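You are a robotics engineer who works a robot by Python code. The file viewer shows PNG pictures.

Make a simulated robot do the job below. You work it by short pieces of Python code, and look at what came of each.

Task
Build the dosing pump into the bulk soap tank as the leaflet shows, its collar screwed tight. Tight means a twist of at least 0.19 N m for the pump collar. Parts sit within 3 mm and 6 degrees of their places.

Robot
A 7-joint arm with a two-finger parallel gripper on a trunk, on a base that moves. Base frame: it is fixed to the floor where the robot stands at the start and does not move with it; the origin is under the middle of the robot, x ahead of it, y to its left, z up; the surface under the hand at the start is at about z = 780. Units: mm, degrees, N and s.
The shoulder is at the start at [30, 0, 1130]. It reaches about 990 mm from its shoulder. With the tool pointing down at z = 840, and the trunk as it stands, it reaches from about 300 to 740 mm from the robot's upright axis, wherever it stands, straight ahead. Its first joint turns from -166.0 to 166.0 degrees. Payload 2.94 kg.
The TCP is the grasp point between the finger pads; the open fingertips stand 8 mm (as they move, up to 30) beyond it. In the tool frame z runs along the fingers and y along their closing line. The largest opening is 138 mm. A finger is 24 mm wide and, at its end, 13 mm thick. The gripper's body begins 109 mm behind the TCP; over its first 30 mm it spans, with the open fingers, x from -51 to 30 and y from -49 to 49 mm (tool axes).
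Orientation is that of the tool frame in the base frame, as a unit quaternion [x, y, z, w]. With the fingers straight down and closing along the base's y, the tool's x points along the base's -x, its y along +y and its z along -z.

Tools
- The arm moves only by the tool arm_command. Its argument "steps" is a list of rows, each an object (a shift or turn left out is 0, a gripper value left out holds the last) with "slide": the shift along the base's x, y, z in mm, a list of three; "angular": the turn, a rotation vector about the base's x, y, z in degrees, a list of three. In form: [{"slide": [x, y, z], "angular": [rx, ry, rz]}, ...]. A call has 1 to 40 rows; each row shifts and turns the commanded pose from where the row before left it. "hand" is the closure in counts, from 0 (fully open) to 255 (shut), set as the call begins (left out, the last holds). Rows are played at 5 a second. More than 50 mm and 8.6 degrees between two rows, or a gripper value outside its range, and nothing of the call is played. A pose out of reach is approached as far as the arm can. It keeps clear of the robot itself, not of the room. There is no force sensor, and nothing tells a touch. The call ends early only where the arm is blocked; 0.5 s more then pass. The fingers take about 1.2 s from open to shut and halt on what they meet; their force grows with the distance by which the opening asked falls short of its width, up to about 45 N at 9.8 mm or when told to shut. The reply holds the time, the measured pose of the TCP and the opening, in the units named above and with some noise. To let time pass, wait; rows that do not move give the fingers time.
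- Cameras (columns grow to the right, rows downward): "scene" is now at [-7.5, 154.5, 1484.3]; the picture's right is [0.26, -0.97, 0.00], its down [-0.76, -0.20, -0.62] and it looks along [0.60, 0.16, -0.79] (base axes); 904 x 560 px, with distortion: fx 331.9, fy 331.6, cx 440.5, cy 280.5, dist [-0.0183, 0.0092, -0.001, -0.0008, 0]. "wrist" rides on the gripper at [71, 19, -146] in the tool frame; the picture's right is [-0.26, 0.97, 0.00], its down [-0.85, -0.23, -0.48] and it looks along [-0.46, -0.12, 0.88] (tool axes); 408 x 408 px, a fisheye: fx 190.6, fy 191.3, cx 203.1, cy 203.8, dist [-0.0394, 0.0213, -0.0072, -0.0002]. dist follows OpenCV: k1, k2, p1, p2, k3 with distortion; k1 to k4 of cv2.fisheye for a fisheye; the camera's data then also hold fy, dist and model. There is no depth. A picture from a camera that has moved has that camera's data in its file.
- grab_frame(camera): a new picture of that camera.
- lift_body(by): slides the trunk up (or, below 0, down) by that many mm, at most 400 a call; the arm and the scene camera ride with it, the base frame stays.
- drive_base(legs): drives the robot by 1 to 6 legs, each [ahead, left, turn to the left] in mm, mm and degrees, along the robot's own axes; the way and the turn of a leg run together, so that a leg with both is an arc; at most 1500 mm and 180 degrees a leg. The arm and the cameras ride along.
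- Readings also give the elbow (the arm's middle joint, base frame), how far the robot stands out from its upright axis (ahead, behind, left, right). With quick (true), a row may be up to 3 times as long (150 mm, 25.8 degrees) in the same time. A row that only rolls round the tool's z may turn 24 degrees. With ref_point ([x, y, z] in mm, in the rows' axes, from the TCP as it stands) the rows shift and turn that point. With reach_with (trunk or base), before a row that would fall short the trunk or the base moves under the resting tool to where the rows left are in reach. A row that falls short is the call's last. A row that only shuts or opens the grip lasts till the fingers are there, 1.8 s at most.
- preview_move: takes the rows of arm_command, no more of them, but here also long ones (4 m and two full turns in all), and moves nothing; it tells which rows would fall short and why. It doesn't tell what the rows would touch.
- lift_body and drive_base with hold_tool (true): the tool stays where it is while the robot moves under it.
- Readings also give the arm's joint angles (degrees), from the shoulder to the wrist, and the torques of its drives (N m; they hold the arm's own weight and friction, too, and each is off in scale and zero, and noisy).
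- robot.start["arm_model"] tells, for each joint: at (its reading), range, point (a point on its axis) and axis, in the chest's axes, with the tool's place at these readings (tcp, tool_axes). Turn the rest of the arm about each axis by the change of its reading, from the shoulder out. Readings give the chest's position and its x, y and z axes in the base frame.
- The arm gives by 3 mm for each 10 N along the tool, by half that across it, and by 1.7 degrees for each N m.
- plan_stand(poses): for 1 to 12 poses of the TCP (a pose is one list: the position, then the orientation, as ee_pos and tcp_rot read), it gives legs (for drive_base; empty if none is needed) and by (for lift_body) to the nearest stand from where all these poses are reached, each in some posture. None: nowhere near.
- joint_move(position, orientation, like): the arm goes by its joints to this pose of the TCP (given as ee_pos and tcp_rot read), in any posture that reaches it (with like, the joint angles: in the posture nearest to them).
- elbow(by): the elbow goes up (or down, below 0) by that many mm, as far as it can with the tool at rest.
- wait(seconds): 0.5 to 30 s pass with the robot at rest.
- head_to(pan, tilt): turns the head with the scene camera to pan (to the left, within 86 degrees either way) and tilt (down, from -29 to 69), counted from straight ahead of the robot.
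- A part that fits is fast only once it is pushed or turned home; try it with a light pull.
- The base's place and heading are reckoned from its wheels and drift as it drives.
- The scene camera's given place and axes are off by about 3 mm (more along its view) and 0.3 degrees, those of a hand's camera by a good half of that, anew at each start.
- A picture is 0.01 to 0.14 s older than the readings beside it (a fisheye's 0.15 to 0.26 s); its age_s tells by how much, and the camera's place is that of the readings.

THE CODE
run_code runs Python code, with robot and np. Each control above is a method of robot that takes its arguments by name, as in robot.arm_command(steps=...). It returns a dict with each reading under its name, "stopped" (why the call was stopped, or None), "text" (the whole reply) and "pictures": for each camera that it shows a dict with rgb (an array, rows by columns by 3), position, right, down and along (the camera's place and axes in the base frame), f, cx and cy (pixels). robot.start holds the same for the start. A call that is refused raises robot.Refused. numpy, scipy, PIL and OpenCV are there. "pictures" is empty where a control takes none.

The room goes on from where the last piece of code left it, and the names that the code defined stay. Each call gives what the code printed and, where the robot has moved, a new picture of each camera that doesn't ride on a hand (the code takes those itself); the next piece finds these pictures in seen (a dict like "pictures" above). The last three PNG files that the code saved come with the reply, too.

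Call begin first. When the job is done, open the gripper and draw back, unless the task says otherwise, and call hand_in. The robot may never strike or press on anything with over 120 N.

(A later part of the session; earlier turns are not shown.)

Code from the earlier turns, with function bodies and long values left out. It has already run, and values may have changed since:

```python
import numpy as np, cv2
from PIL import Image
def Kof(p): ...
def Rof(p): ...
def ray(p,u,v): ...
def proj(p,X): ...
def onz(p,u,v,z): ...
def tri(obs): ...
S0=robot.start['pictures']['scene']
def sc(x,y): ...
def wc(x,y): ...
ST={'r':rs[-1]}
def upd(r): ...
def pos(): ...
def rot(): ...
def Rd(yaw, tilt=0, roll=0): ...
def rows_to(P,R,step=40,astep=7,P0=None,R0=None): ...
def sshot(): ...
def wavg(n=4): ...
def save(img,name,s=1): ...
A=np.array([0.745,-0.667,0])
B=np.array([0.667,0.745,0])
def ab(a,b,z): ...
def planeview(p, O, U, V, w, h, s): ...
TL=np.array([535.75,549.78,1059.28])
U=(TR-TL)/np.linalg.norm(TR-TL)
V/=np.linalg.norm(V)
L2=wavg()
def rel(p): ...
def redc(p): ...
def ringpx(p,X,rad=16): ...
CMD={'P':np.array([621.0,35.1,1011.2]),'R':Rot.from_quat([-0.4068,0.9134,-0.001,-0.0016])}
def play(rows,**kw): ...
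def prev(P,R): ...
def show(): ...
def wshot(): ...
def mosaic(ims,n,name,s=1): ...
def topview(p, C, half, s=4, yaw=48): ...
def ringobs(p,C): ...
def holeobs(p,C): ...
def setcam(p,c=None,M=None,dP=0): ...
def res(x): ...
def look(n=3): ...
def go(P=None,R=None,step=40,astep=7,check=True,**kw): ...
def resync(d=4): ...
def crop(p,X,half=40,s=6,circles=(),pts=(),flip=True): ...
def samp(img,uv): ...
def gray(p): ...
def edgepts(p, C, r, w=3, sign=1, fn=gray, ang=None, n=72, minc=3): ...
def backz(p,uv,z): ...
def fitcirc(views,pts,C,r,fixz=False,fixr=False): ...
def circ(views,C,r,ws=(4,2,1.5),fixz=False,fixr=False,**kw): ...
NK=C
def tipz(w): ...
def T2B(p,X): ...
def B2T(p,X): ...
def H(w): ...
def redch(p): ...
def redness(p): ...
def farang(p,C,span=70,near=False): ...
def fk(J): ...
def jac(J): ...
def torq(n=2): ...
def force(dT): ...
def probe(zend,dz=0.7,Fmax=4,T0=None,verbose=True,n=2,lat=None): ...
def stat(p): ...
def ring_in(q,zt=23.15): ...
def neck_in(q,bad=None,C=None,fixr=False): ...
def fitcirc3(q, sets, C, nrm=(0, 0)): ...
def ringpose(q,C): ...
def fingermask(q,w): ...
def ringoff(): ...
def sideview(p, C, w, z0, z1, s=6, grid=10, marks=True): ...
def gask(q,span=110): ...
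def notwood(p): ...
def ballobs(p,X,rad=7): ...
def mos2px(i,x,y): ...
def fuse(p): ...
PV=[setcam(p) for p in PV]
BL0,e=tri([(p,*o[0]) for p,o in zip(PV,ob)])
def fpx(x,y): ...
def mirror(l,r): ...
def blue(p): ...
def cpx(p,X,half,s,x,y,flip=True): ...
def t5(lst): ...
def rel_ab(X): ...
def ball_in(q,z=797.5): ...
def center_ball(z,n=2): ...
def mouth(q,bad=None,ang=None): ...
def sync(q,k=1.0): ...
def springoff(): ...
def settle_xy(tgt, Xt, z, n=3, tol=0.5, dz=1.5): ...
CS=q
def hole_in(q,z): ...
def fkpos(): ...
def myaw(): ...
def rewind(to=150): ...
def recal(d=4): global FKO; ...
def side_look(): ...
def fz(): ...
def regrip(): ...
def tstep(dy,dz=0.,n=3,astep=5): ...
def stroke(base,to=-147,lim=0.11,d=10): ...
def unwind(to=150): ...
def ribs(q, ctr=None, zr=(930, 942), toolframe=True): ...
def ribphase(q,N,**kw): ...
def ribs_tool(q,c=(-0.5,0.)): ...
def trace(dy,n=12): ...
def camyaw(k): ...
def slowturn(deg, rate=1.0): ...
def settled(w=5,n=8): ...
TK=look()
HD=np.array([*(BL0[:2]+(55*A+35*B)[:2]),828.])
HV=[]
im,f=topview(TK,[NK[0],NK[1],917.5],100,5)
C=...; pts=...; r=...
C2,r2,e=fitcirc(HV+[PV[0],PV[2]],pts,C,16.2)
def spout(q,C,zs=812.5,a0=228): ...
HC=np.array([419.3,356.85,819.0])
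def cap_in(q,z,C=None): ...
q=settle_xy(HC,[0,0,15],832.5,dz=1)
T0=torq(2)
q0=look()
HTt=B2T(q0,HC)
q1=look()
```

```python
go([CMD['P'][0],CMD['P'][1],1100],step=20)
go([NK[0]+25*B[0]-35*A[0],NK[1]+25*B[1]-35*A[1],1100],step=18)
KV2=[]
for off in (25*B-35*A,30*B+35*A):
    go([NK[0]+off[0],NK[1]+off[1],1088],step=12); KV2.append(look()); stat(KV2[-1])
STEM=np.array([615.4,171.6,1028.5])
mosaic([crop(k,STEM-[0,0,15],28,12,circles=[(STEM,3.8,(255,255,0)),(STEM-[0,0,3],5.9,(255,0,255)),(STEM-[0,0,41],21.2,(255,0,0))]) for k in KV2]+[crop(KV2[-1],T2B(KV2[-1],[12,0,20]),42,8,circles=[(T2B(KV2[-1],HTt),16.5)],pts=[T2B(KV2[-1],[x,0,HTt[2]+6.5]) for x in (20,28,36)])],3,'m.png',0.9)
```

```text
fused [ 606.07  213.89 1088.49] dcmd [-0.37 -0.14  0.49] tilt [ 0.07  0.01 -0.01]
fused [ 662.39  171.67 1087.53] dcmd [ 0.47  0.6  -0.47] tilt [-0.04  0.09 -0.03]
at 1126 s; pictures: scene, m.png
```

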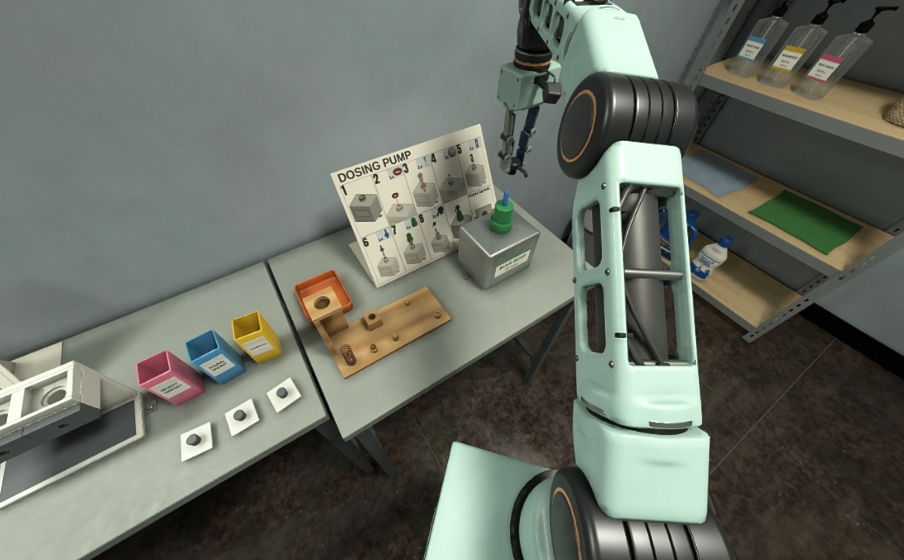

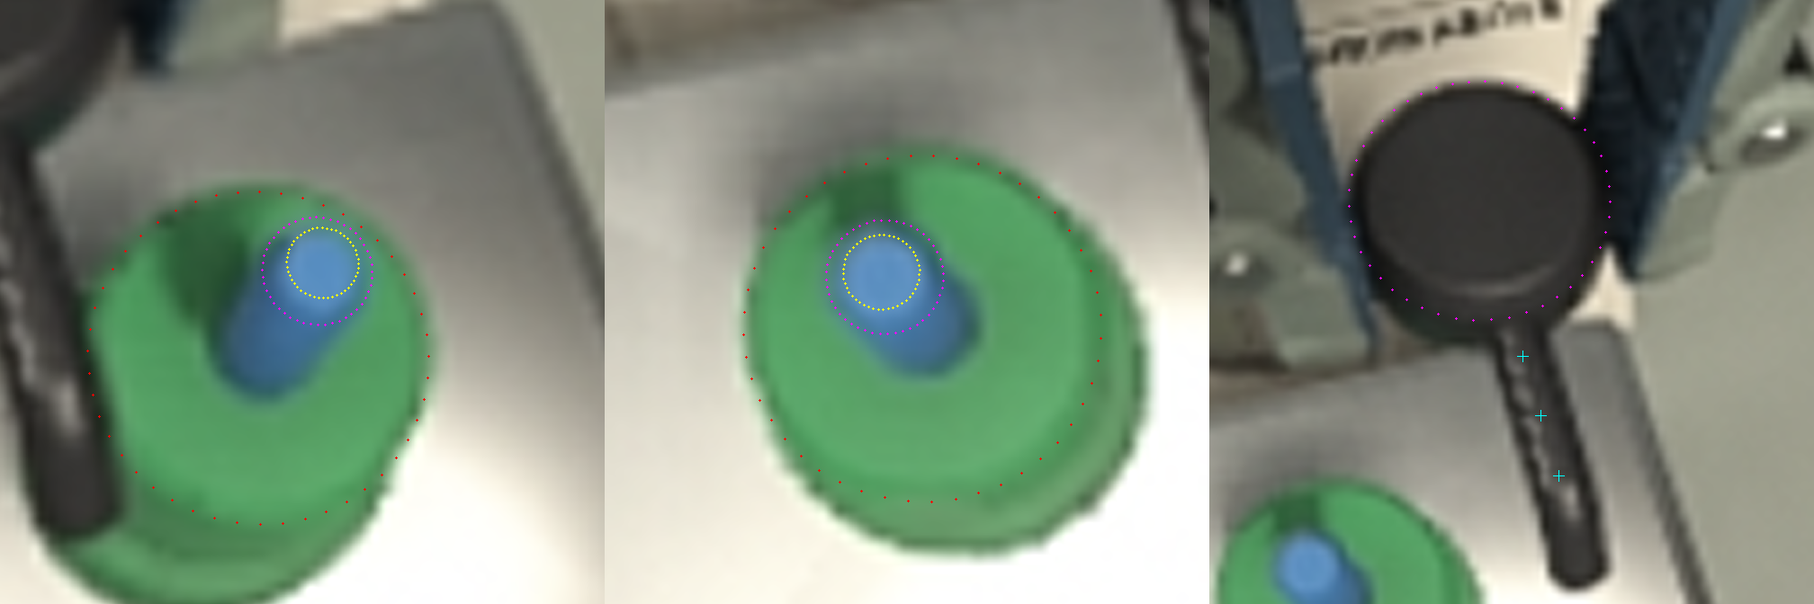

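```python
STEM=np.array([615.3,171.55,1028.5]); Hb=np.array([0.1,0.1,43.])
go([STEM[0]-0.3,STEM[1]-0.3,1088],step=10,hand=255); go([STEM[0]-0.3,STEM[1]-0.3,1080],step=4)
q=settle_xy(STEM,Hb,1074.5,n=4,tol=0.4); T0=torq(3); TH0=T0
o=probe(1046,dz=1.5,Fmax=6,T0=T0,lat=3.5)
q=look(); stat(q); save(crop(q,T2B(q,[8,0,25]),45,9,circles=[(T2B(q,HTt),16.5)],pts=[T2B(q,[x,0,HTt[2]+6.5]) for x in (20,28,36)]),'m.png')
s=sshot(); save(crop(s,[615,171,1020],30,14,flip=False),'w1.png')
```

```text
z 1079.4 off [ 0.8  -0.56]
z 1077.7 off [0.56 0.76]
z 1075.8 off [-0.55  0.37]
z 1074.8 off [-0.72 -0.34]
z 1074.2 meas 1075.1 F [-0.1 -0.1  0.5] dT [ 0.01  0.19 -0.04  0.28  0.01 -0.05 -0.03] w 34.2
z 1072.7 meas 1071.7 F [-0.1 -0.   0.4] dT [-0.    0.24 -0.15  0.1   0.02 -0.04  0.  ] w 34.2
z 1071.2 meas 1071.6 F [-0.2 -0.   0.6] dT [ 0.16  0.41 -0.07  0.1   0.   -0.05  0.  ] w 34.2
z 1069.7 meas 1067.7 F [-0.2  0.   0.3] dT [ 0.15  0.16 -0.14  0.   -0.   -0.05 -0.01] w 34.2
z 1068.2 meas 1067.3 F [-0.1 -0.   0.3] dT [ 0.14  0.16 -0.1   0.08  0.02 -0.03 -0.02] w 34.2
z 1066.7 meas 1066.4 F [-0.2 -0.   0.2] dT [ 0.2  -0.   -0.17  0.08  0.01 -0.06 -0.01] w 34.2
z 1065.2 meas 1065.0 F [-0.3  0.1  1.8] dT [-0.06  1.15 -0.24  0.45 -0.06 -0.05  0.  ] w 34.2
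z 1063.7 meas 1065.3 F [-0.4  0.1  3.1] dT [ 0.16  1.96 -0.16  0.89 -0.05 -0.08  0.  ] w 34.2
z 1062.2 meas 1062.8 F [-0.4 -0.   4.7] dT [ 0.06  3.04 -0.28  1.26 -0.02 -0.08  0.01] w 34.2
z 1060.7 meas 1061.7 F [-0.   0.1  3.8] dT [ 0.19  2.72 -0.23  0.79 -0.    0.03  0.  ] w 34.2
z 1059.2 meas 1062.8 F [-0.5 -0.1  6.3] dT [-0.02  4.02 -0.22  1.77 -0.03 -0.11 -0.02] w 34.2
fused [ 616.35  172.23 1061.15] dcmd [0.66 0.49 1.98] tilt [ 0.05 -0.07 -0.03]
at 1144 s; pictures: scene, m.png, w1.png
```

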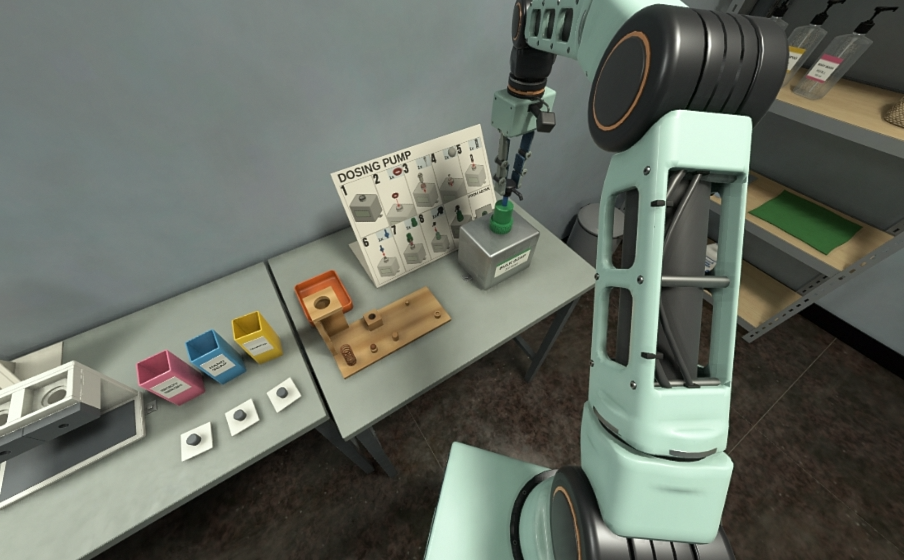

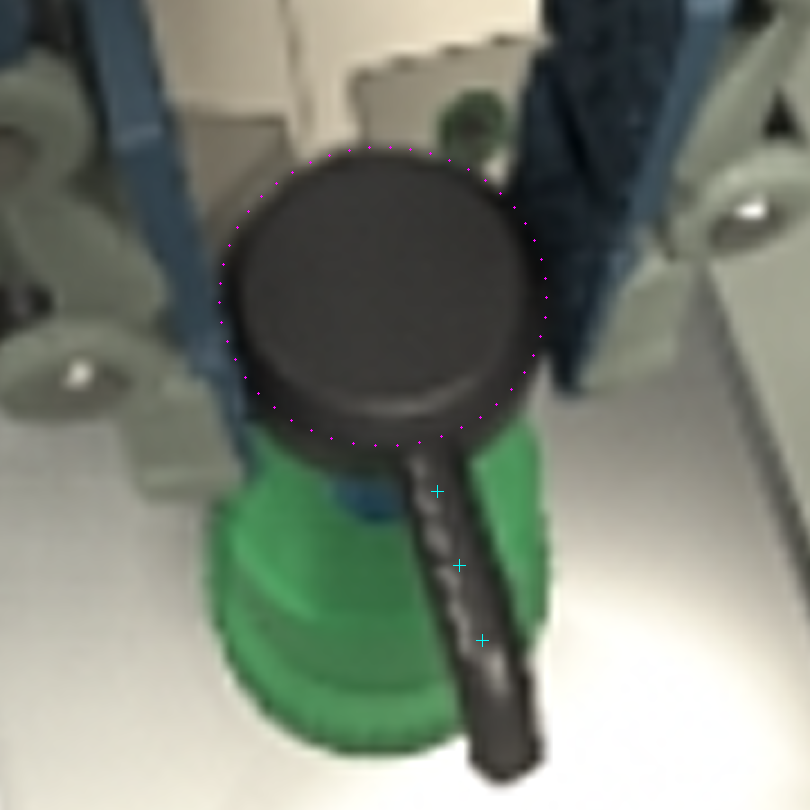

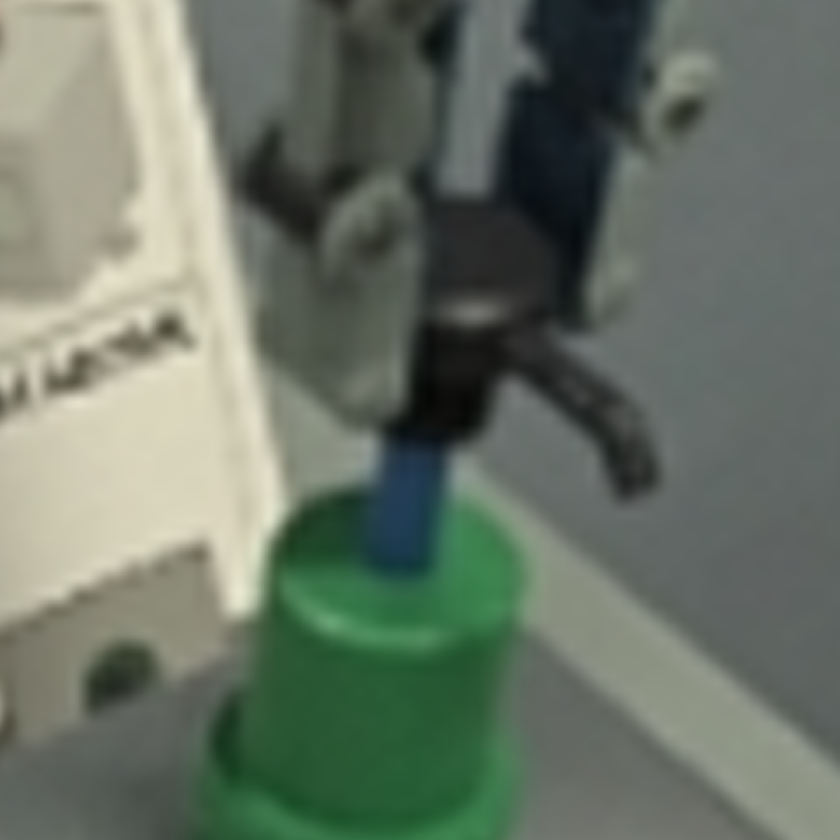

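```python
def probe2(zend,dz,Fmax,T0):
    sgn=np.sign(zend-CMD['P'][2])
    while abs(zend-CMD['P'][2])>1e-6:
        go(CMD['P']+[0,0,sgn*min(dz,abs(zend-CMD['P'][2]))],check=False); 
        T=np.mean([upd(robot.wait(seconds=0.5))['joint torques'] for i in range(2)],0); F=force(T-T0)
        k=setcam(wshot()); zz=0.5*k['fP'][2]+0.5*fkpos()[2]
        print('cmd %.1f z %.1f F %s w %.1f'%(CMD['P'][2],zz,F.round(1),ST['r']['opening']))
        if abs(F[2])>Fmax or np.hypot(F[0],F[1])>6: break
import builtins
_go=go
def go(*a,**k):
    import io,contextlib
    buf=io.StringIO()
    with contextlib.redirect_stdout(buf): r=_go(*a,**k)
    t=''.join(l for l in buf.getvalue().splitlines(True) if not l.startswith('WARN'))
    if t: print(t,end='')
    return r
probe2(1030,1.5,20,TH0)
q=look(); save(crop(q,T2B(q,[8,0,25]),45,9,circles=[(T2B(q,HTt),16.5)],pts=[T2B(q,[x,0,HTt[2]+6.5]) for x in (20,28,36)]),'m.png')
s=sshot(); save(crop(s,[615,171,1020],30,14,flip=False),'w1.png')
```

```text
cmd 1057.7 z 1059.9 F [-0.5 -0.1  7.4] w 34.2
cmd 1056.2 z 1059.1 F [-0.4 -0.1  9.6] w 34.2
cmd 1054.7 z 1058.1 F [-0.3 -0.1 11.3] w 34.2
cmd 1053.2 z 1057.6 F [-0.9 -0.2 12.7] w 34.2
cmd 1051.7 z 1054.8 F [-0.3 -0.1  9.6] w 34.2
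cmd 1050.2 z 1054.2 F [-0.3  0.  10.5] w 34.2
cmd 1048.7 z 1053.7 F [-0.4 -0.1 13.2] w 34.2
cmd 1047.2 z 1053.2 F [-0.7 -0.2 15.2] w 34.2
cmd 1045.7 z 1053.1 F [-0.8 -0.1 18.4] w 34.2
cmd 1044.2 z 1053.2 F [-1.  -0.2 20.3] w 34.2
at 1159 s; pictures: scene, m.png, w1.png
```

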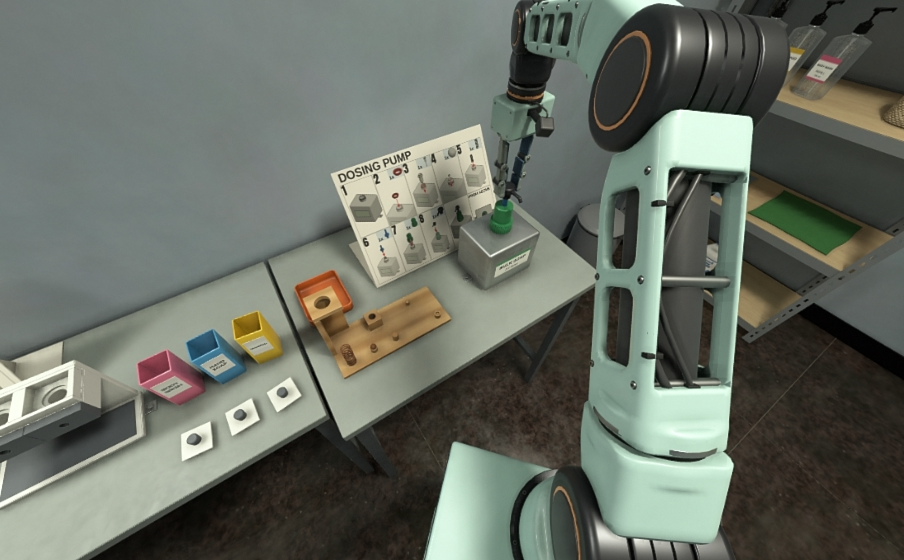

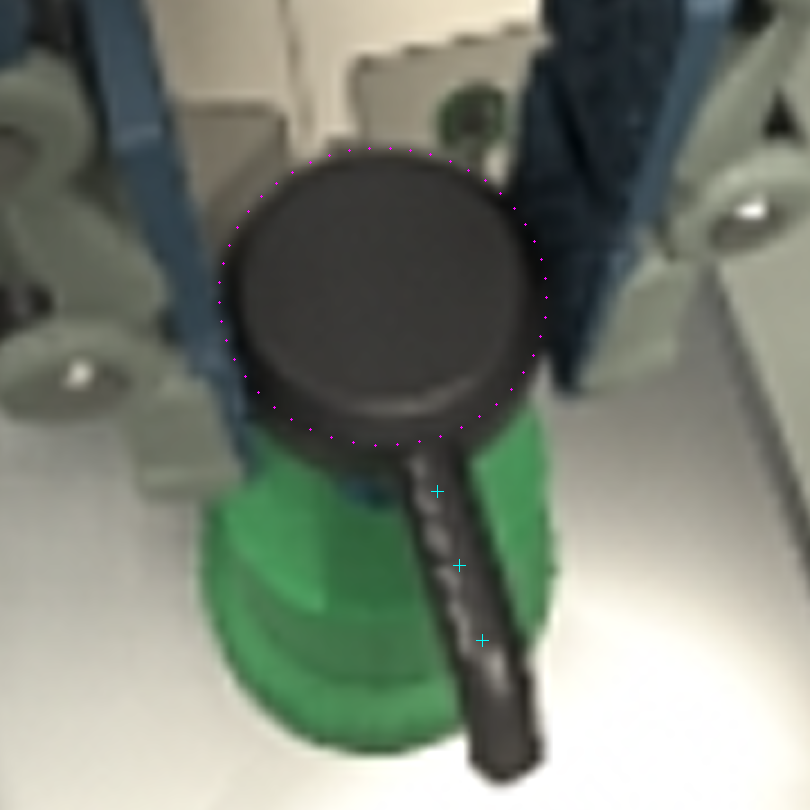

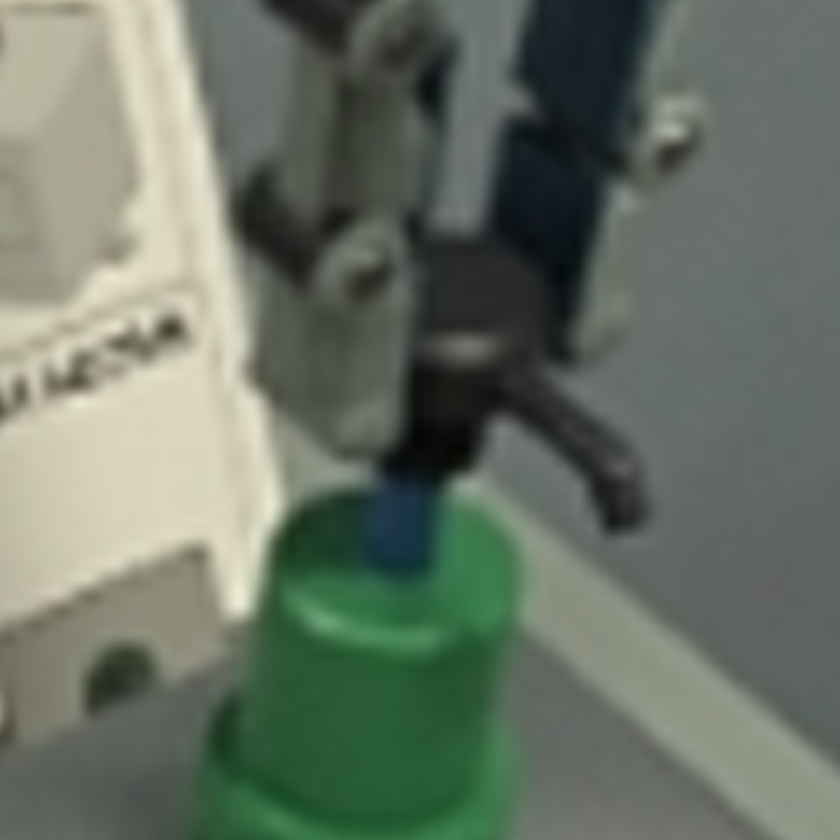

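```python
probe2(1051.5,2.5,40,TH0)
probe2(1058,1.2,4.5,TH0)
```

```text
cmd 1046.7 z 1053.1 F [ 0.1  0.1 16.8] w 34.2
cmd 1049.2 z 1053.7 F [-0.1  0.  11.5] w 34.2
cmd 1051.5 z 1054.2 F [0.5 0.4 7.8] w 34.2
cmd 1052.7 z 1054.5 F [0.2 0.2 6. ] w 34.2
at 1165 s; pictures: scene
```

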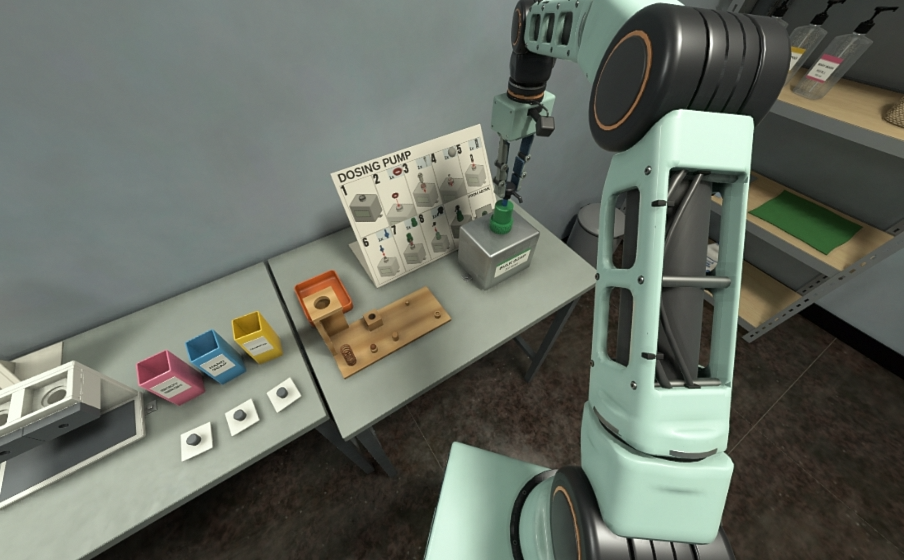

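```python
for i in range(16):
    go(CMD['P']+[0,0,1.2],check=False)
    T=np.mean([upd(robot.wait(seconds=0.5))['joint torques'] for i in range(2)],0); F=force(T-TH0)
    k=setcam(wshot()); zz=0.5*k['fP'][2]+0.5*fkpos()[2]
    print('cmd %.1f z %.1f F %s w %.1f'%(CMD['P'][2],zz,F.round(1),ST['r']['opening']))
    if F[2]<-3: break
s=sshot(); save(crop(s,[615,171,1020],30,14,flip=False),'w1.png')
```

```text
cmd 1053.9 z 1054.2 F [0.1 0.2 4.2] w 34.2
cmd 1055.1 z 1054.5 F [0.1 0.1 3. ] w 34.2
cmd 1056.3 z 1055.7 F [-0.1  0.  -0.9] w 34.2
cmd 1057.5 z 1055.8 F [-0.4 -0.1 -2.6] w 34.2
cmd 1058.7 z 1056.3 F [-0.8 -0.3 -5.3] w 34.2
at 1172 s; pictures: scene, w1.png
```

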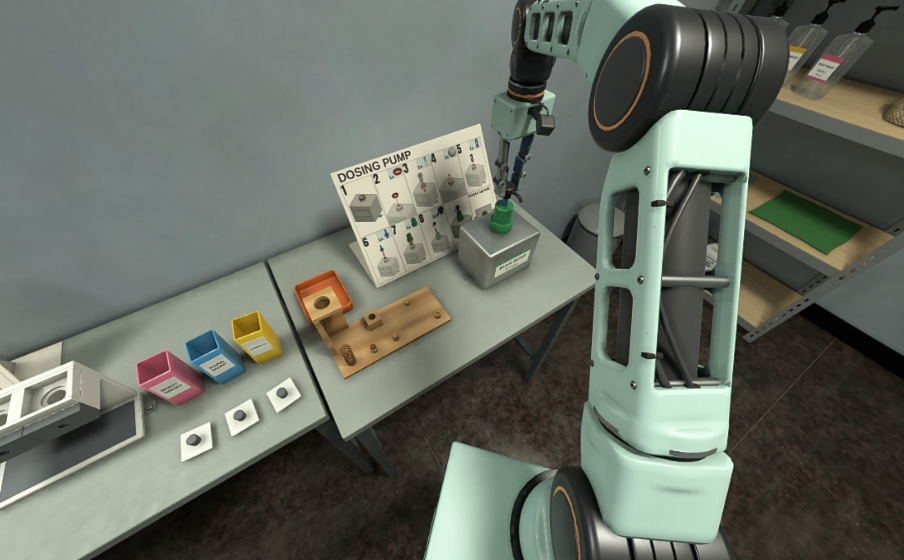

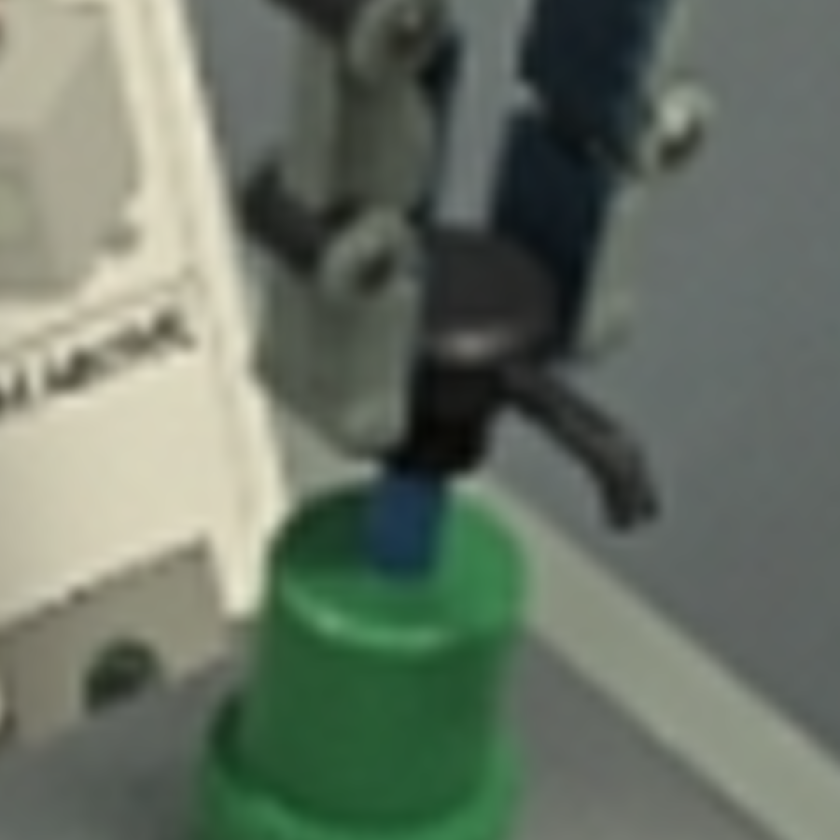

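```python
probe2(1042,3,21,TH0)
for i in range(14):
    go(CMD['P']+[0,0,2.5 if i<3 else 1.0],check=False)
    T=np.mean([upd(robot.wait(seconds=0.5))['joint torques'] for i in range(2)],0); F=force(T-TH0)
    if F[2]<2: break
k=look(); print(CMD['P'],k['fP'],F)
go(hand=H(40)); upd(robot.wait(seconds=0.8)); go(hand=H(60)); upd(robot.wait(seconds=0.6))
go(CMD['P']+[0,0,45],step=10); q=look(); sync(q); go([615.3,171.8,1105],hand=0)
go([NK[0]+45*B[0],NK[1]+45*B[1],1105],Rd(48)); TK2=look()
go((NK[0]-70*B[0],NK[1]-70*B[1],1105),Rd(48)); 
d=np.array([np.cos(np.radians(110)),np.sin(np.radians(110)),0])
prev(np.array([NK[0],NK[1],1020])-75*d,Rd(110,55))
save(topview(TK2,[STEM[0],STEM[1],1035],70,7)[0],'w1.png')
```

```text
cmd 1055.7 z 1055.0 F [ 0.2 -0.   0.8] w 34.2
cmd 1052.7 z 1054.9 F [ 0.1 -0.1  5.9] w 34.2
cmd 1049.7 z 1053.7 F [-0.3 -0.2 11.2] w 34.2
cmd 1046.7 z 1053.7 F [ 0.3 -0.  16.1] w 34.2
cmd 1043.7 z 1052.5 F [-1.  -0.5 21.6] w 34.2
[ 615.687  171.738 1055.2  ] [ 615.946  171.612 1054.956] [0.031 0.038 0.592]
every row is in reach
at 1197 s; pictures: scene, w1.png
```

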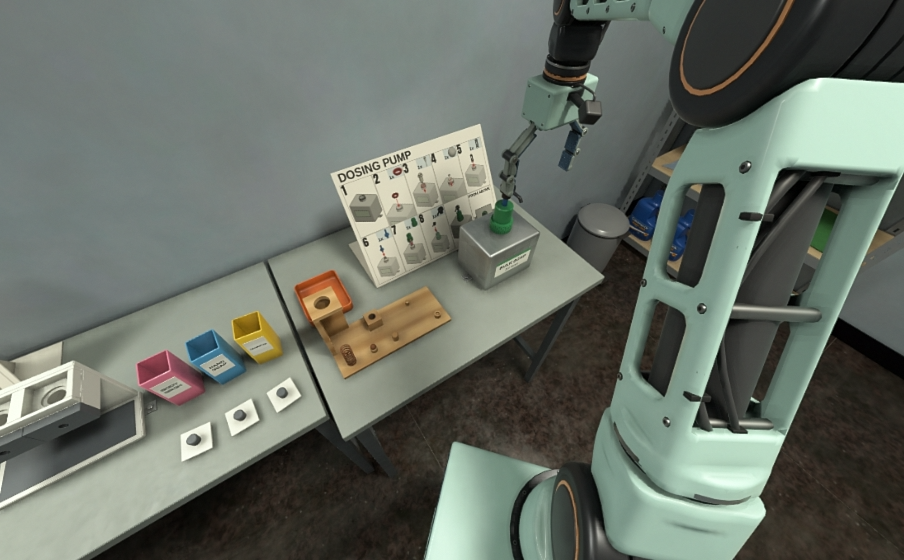

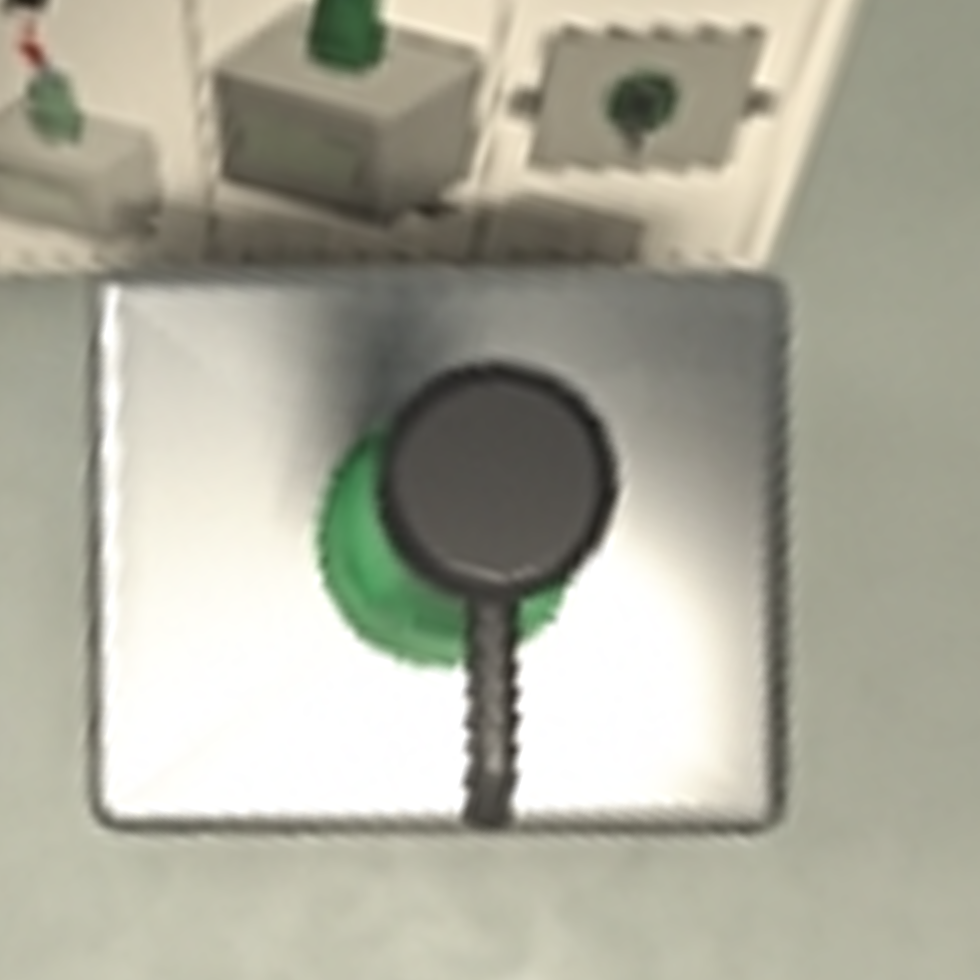

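```python
d=np.array([np.cos(np.radians(110)),np.sin(np.radians(110)),0]); N0=np.array([NK[0],NK[1],0])
go(N0-85*d+[0,0,1105],Rd(110,0)); go(N0-85*d+[0,0,1070],Rd(110,30)); go(N0-85*d+[0,0,1015],Rd(110,55)); QF=look()
go(N0-85*d+[0,0,1070],Rd(110,30)); go(N0-85*d+[0,0,1120],Rd(80,0)); go(N0-85*B+[0,0,1120],Rd(48))
save(sideview(QF,STEM,60,900,1060,7),'m.png')
# leaflet's finished picture, enlarged
save(planeview(L2,TL+250*U+160*V,U,V,85,130,10),'w1.png')
```

```text
at 1207 s; pictures: scene, m.png, w1.png
```

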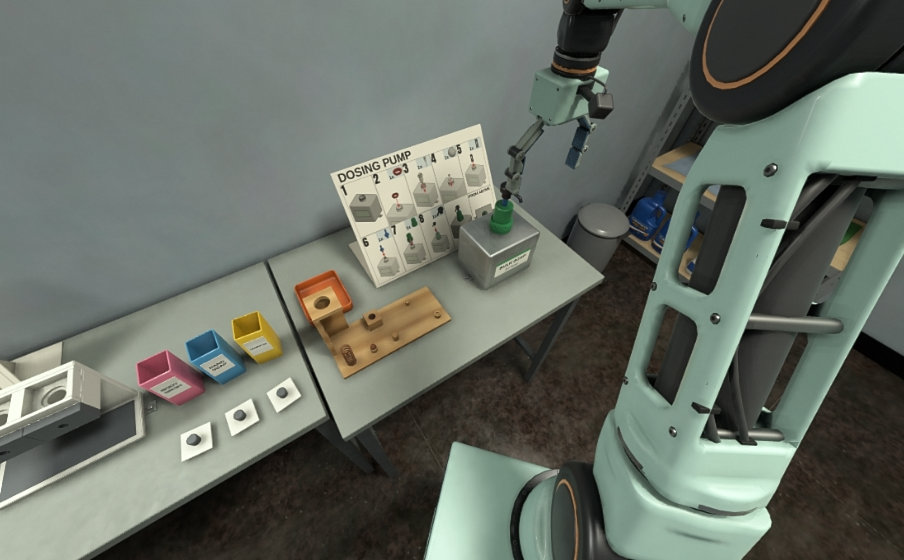

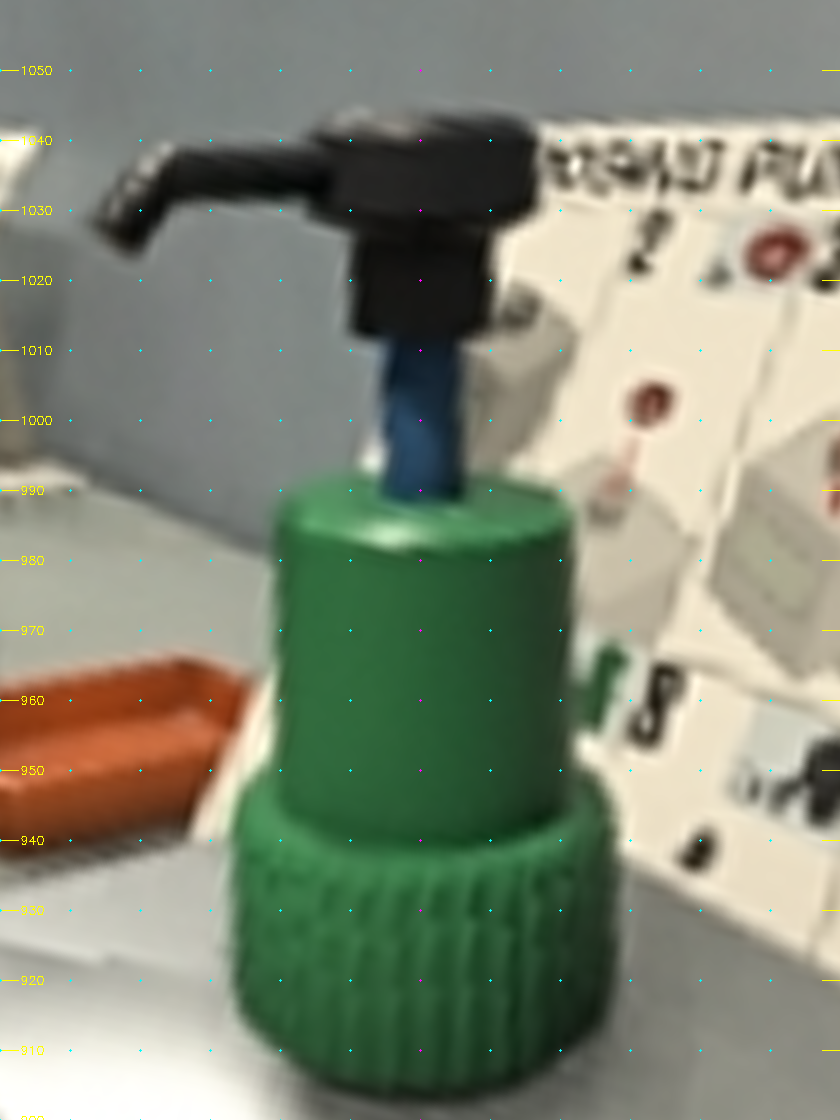

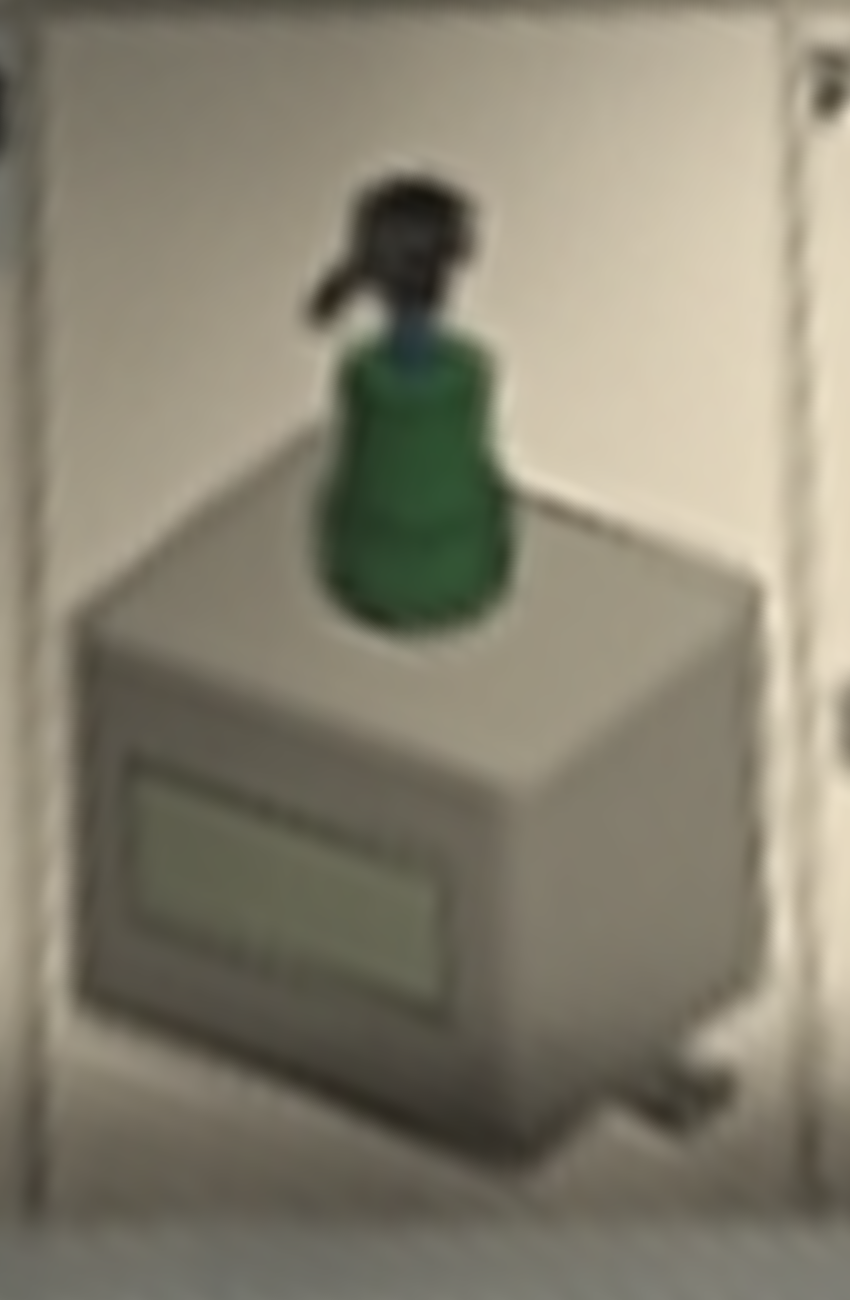

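```python
go([400,60,1150],Rd(30),hand=0); upd(robot.wait(seconds=5)); show()
q=look(); save(q['rgb'][::-1,::-1],'w1.png',2.5)
s=sshot(); Image.fromarray(np.hstack([S0['rgb'][150:400,270:620],s['rgb'][150:400,270:620]])).resize((1750,625),Image.LANCZOS).save('m.png')
```

```text
cmd [ 400.   60. 1150.] err [0.  1.8 0.2] [-0.03  0.11 -0.2 ] open 137.5 J [-1.7, -0.8, 7.6, 107.4, 0.0, 73.4, -20.6] T [0.97, -11.55, 0.7, -5.81, -0.02, 0.06, -0.08] t 1213.5
at 1214 s; pictures: scene, w1.png, m.png
```

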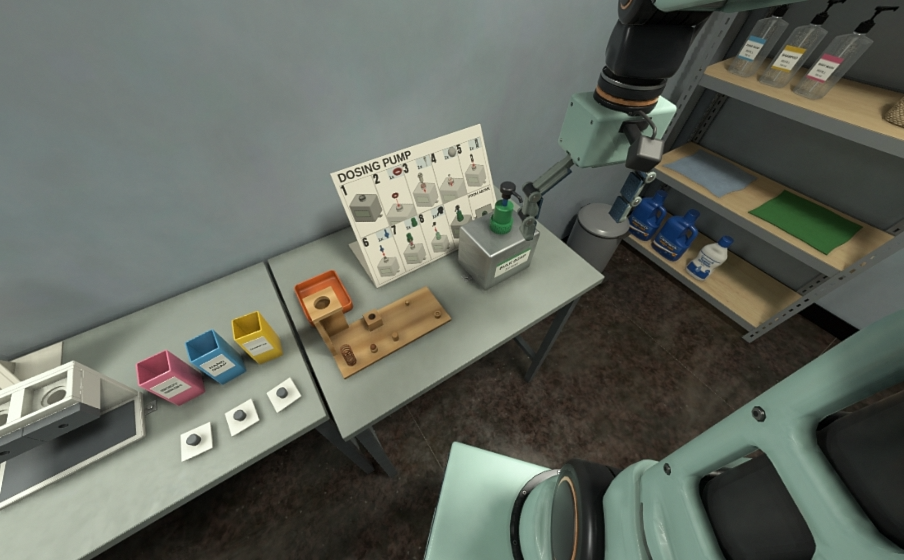

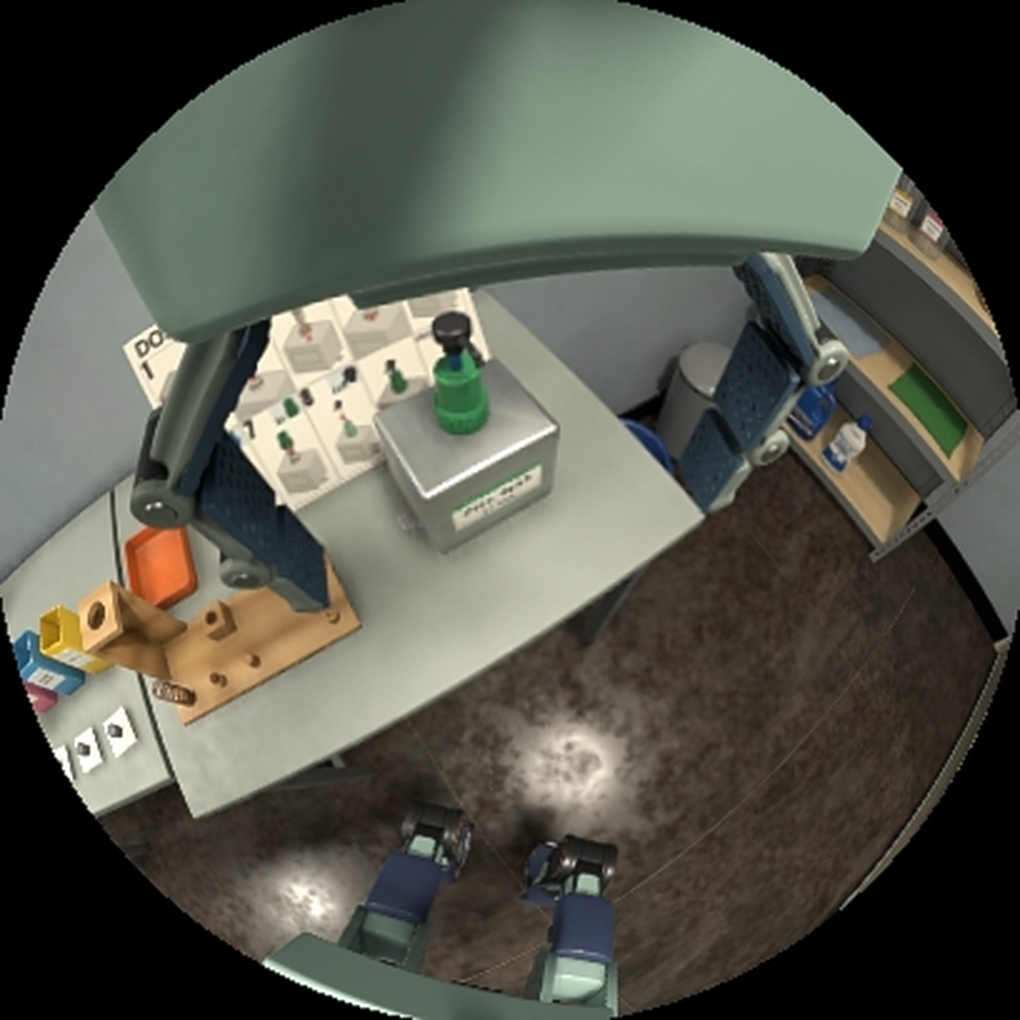

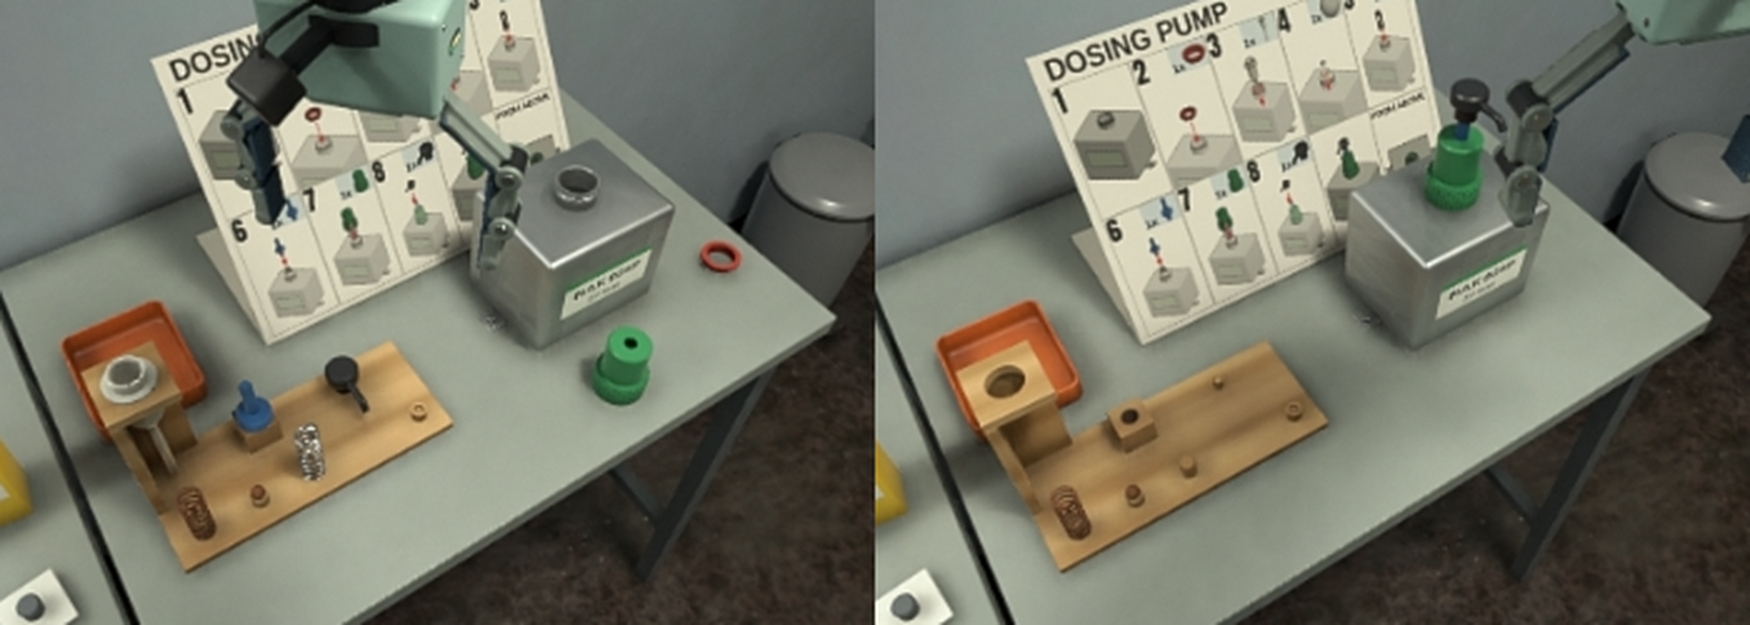

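Request:
hand_in()

```text
Handed in.
```

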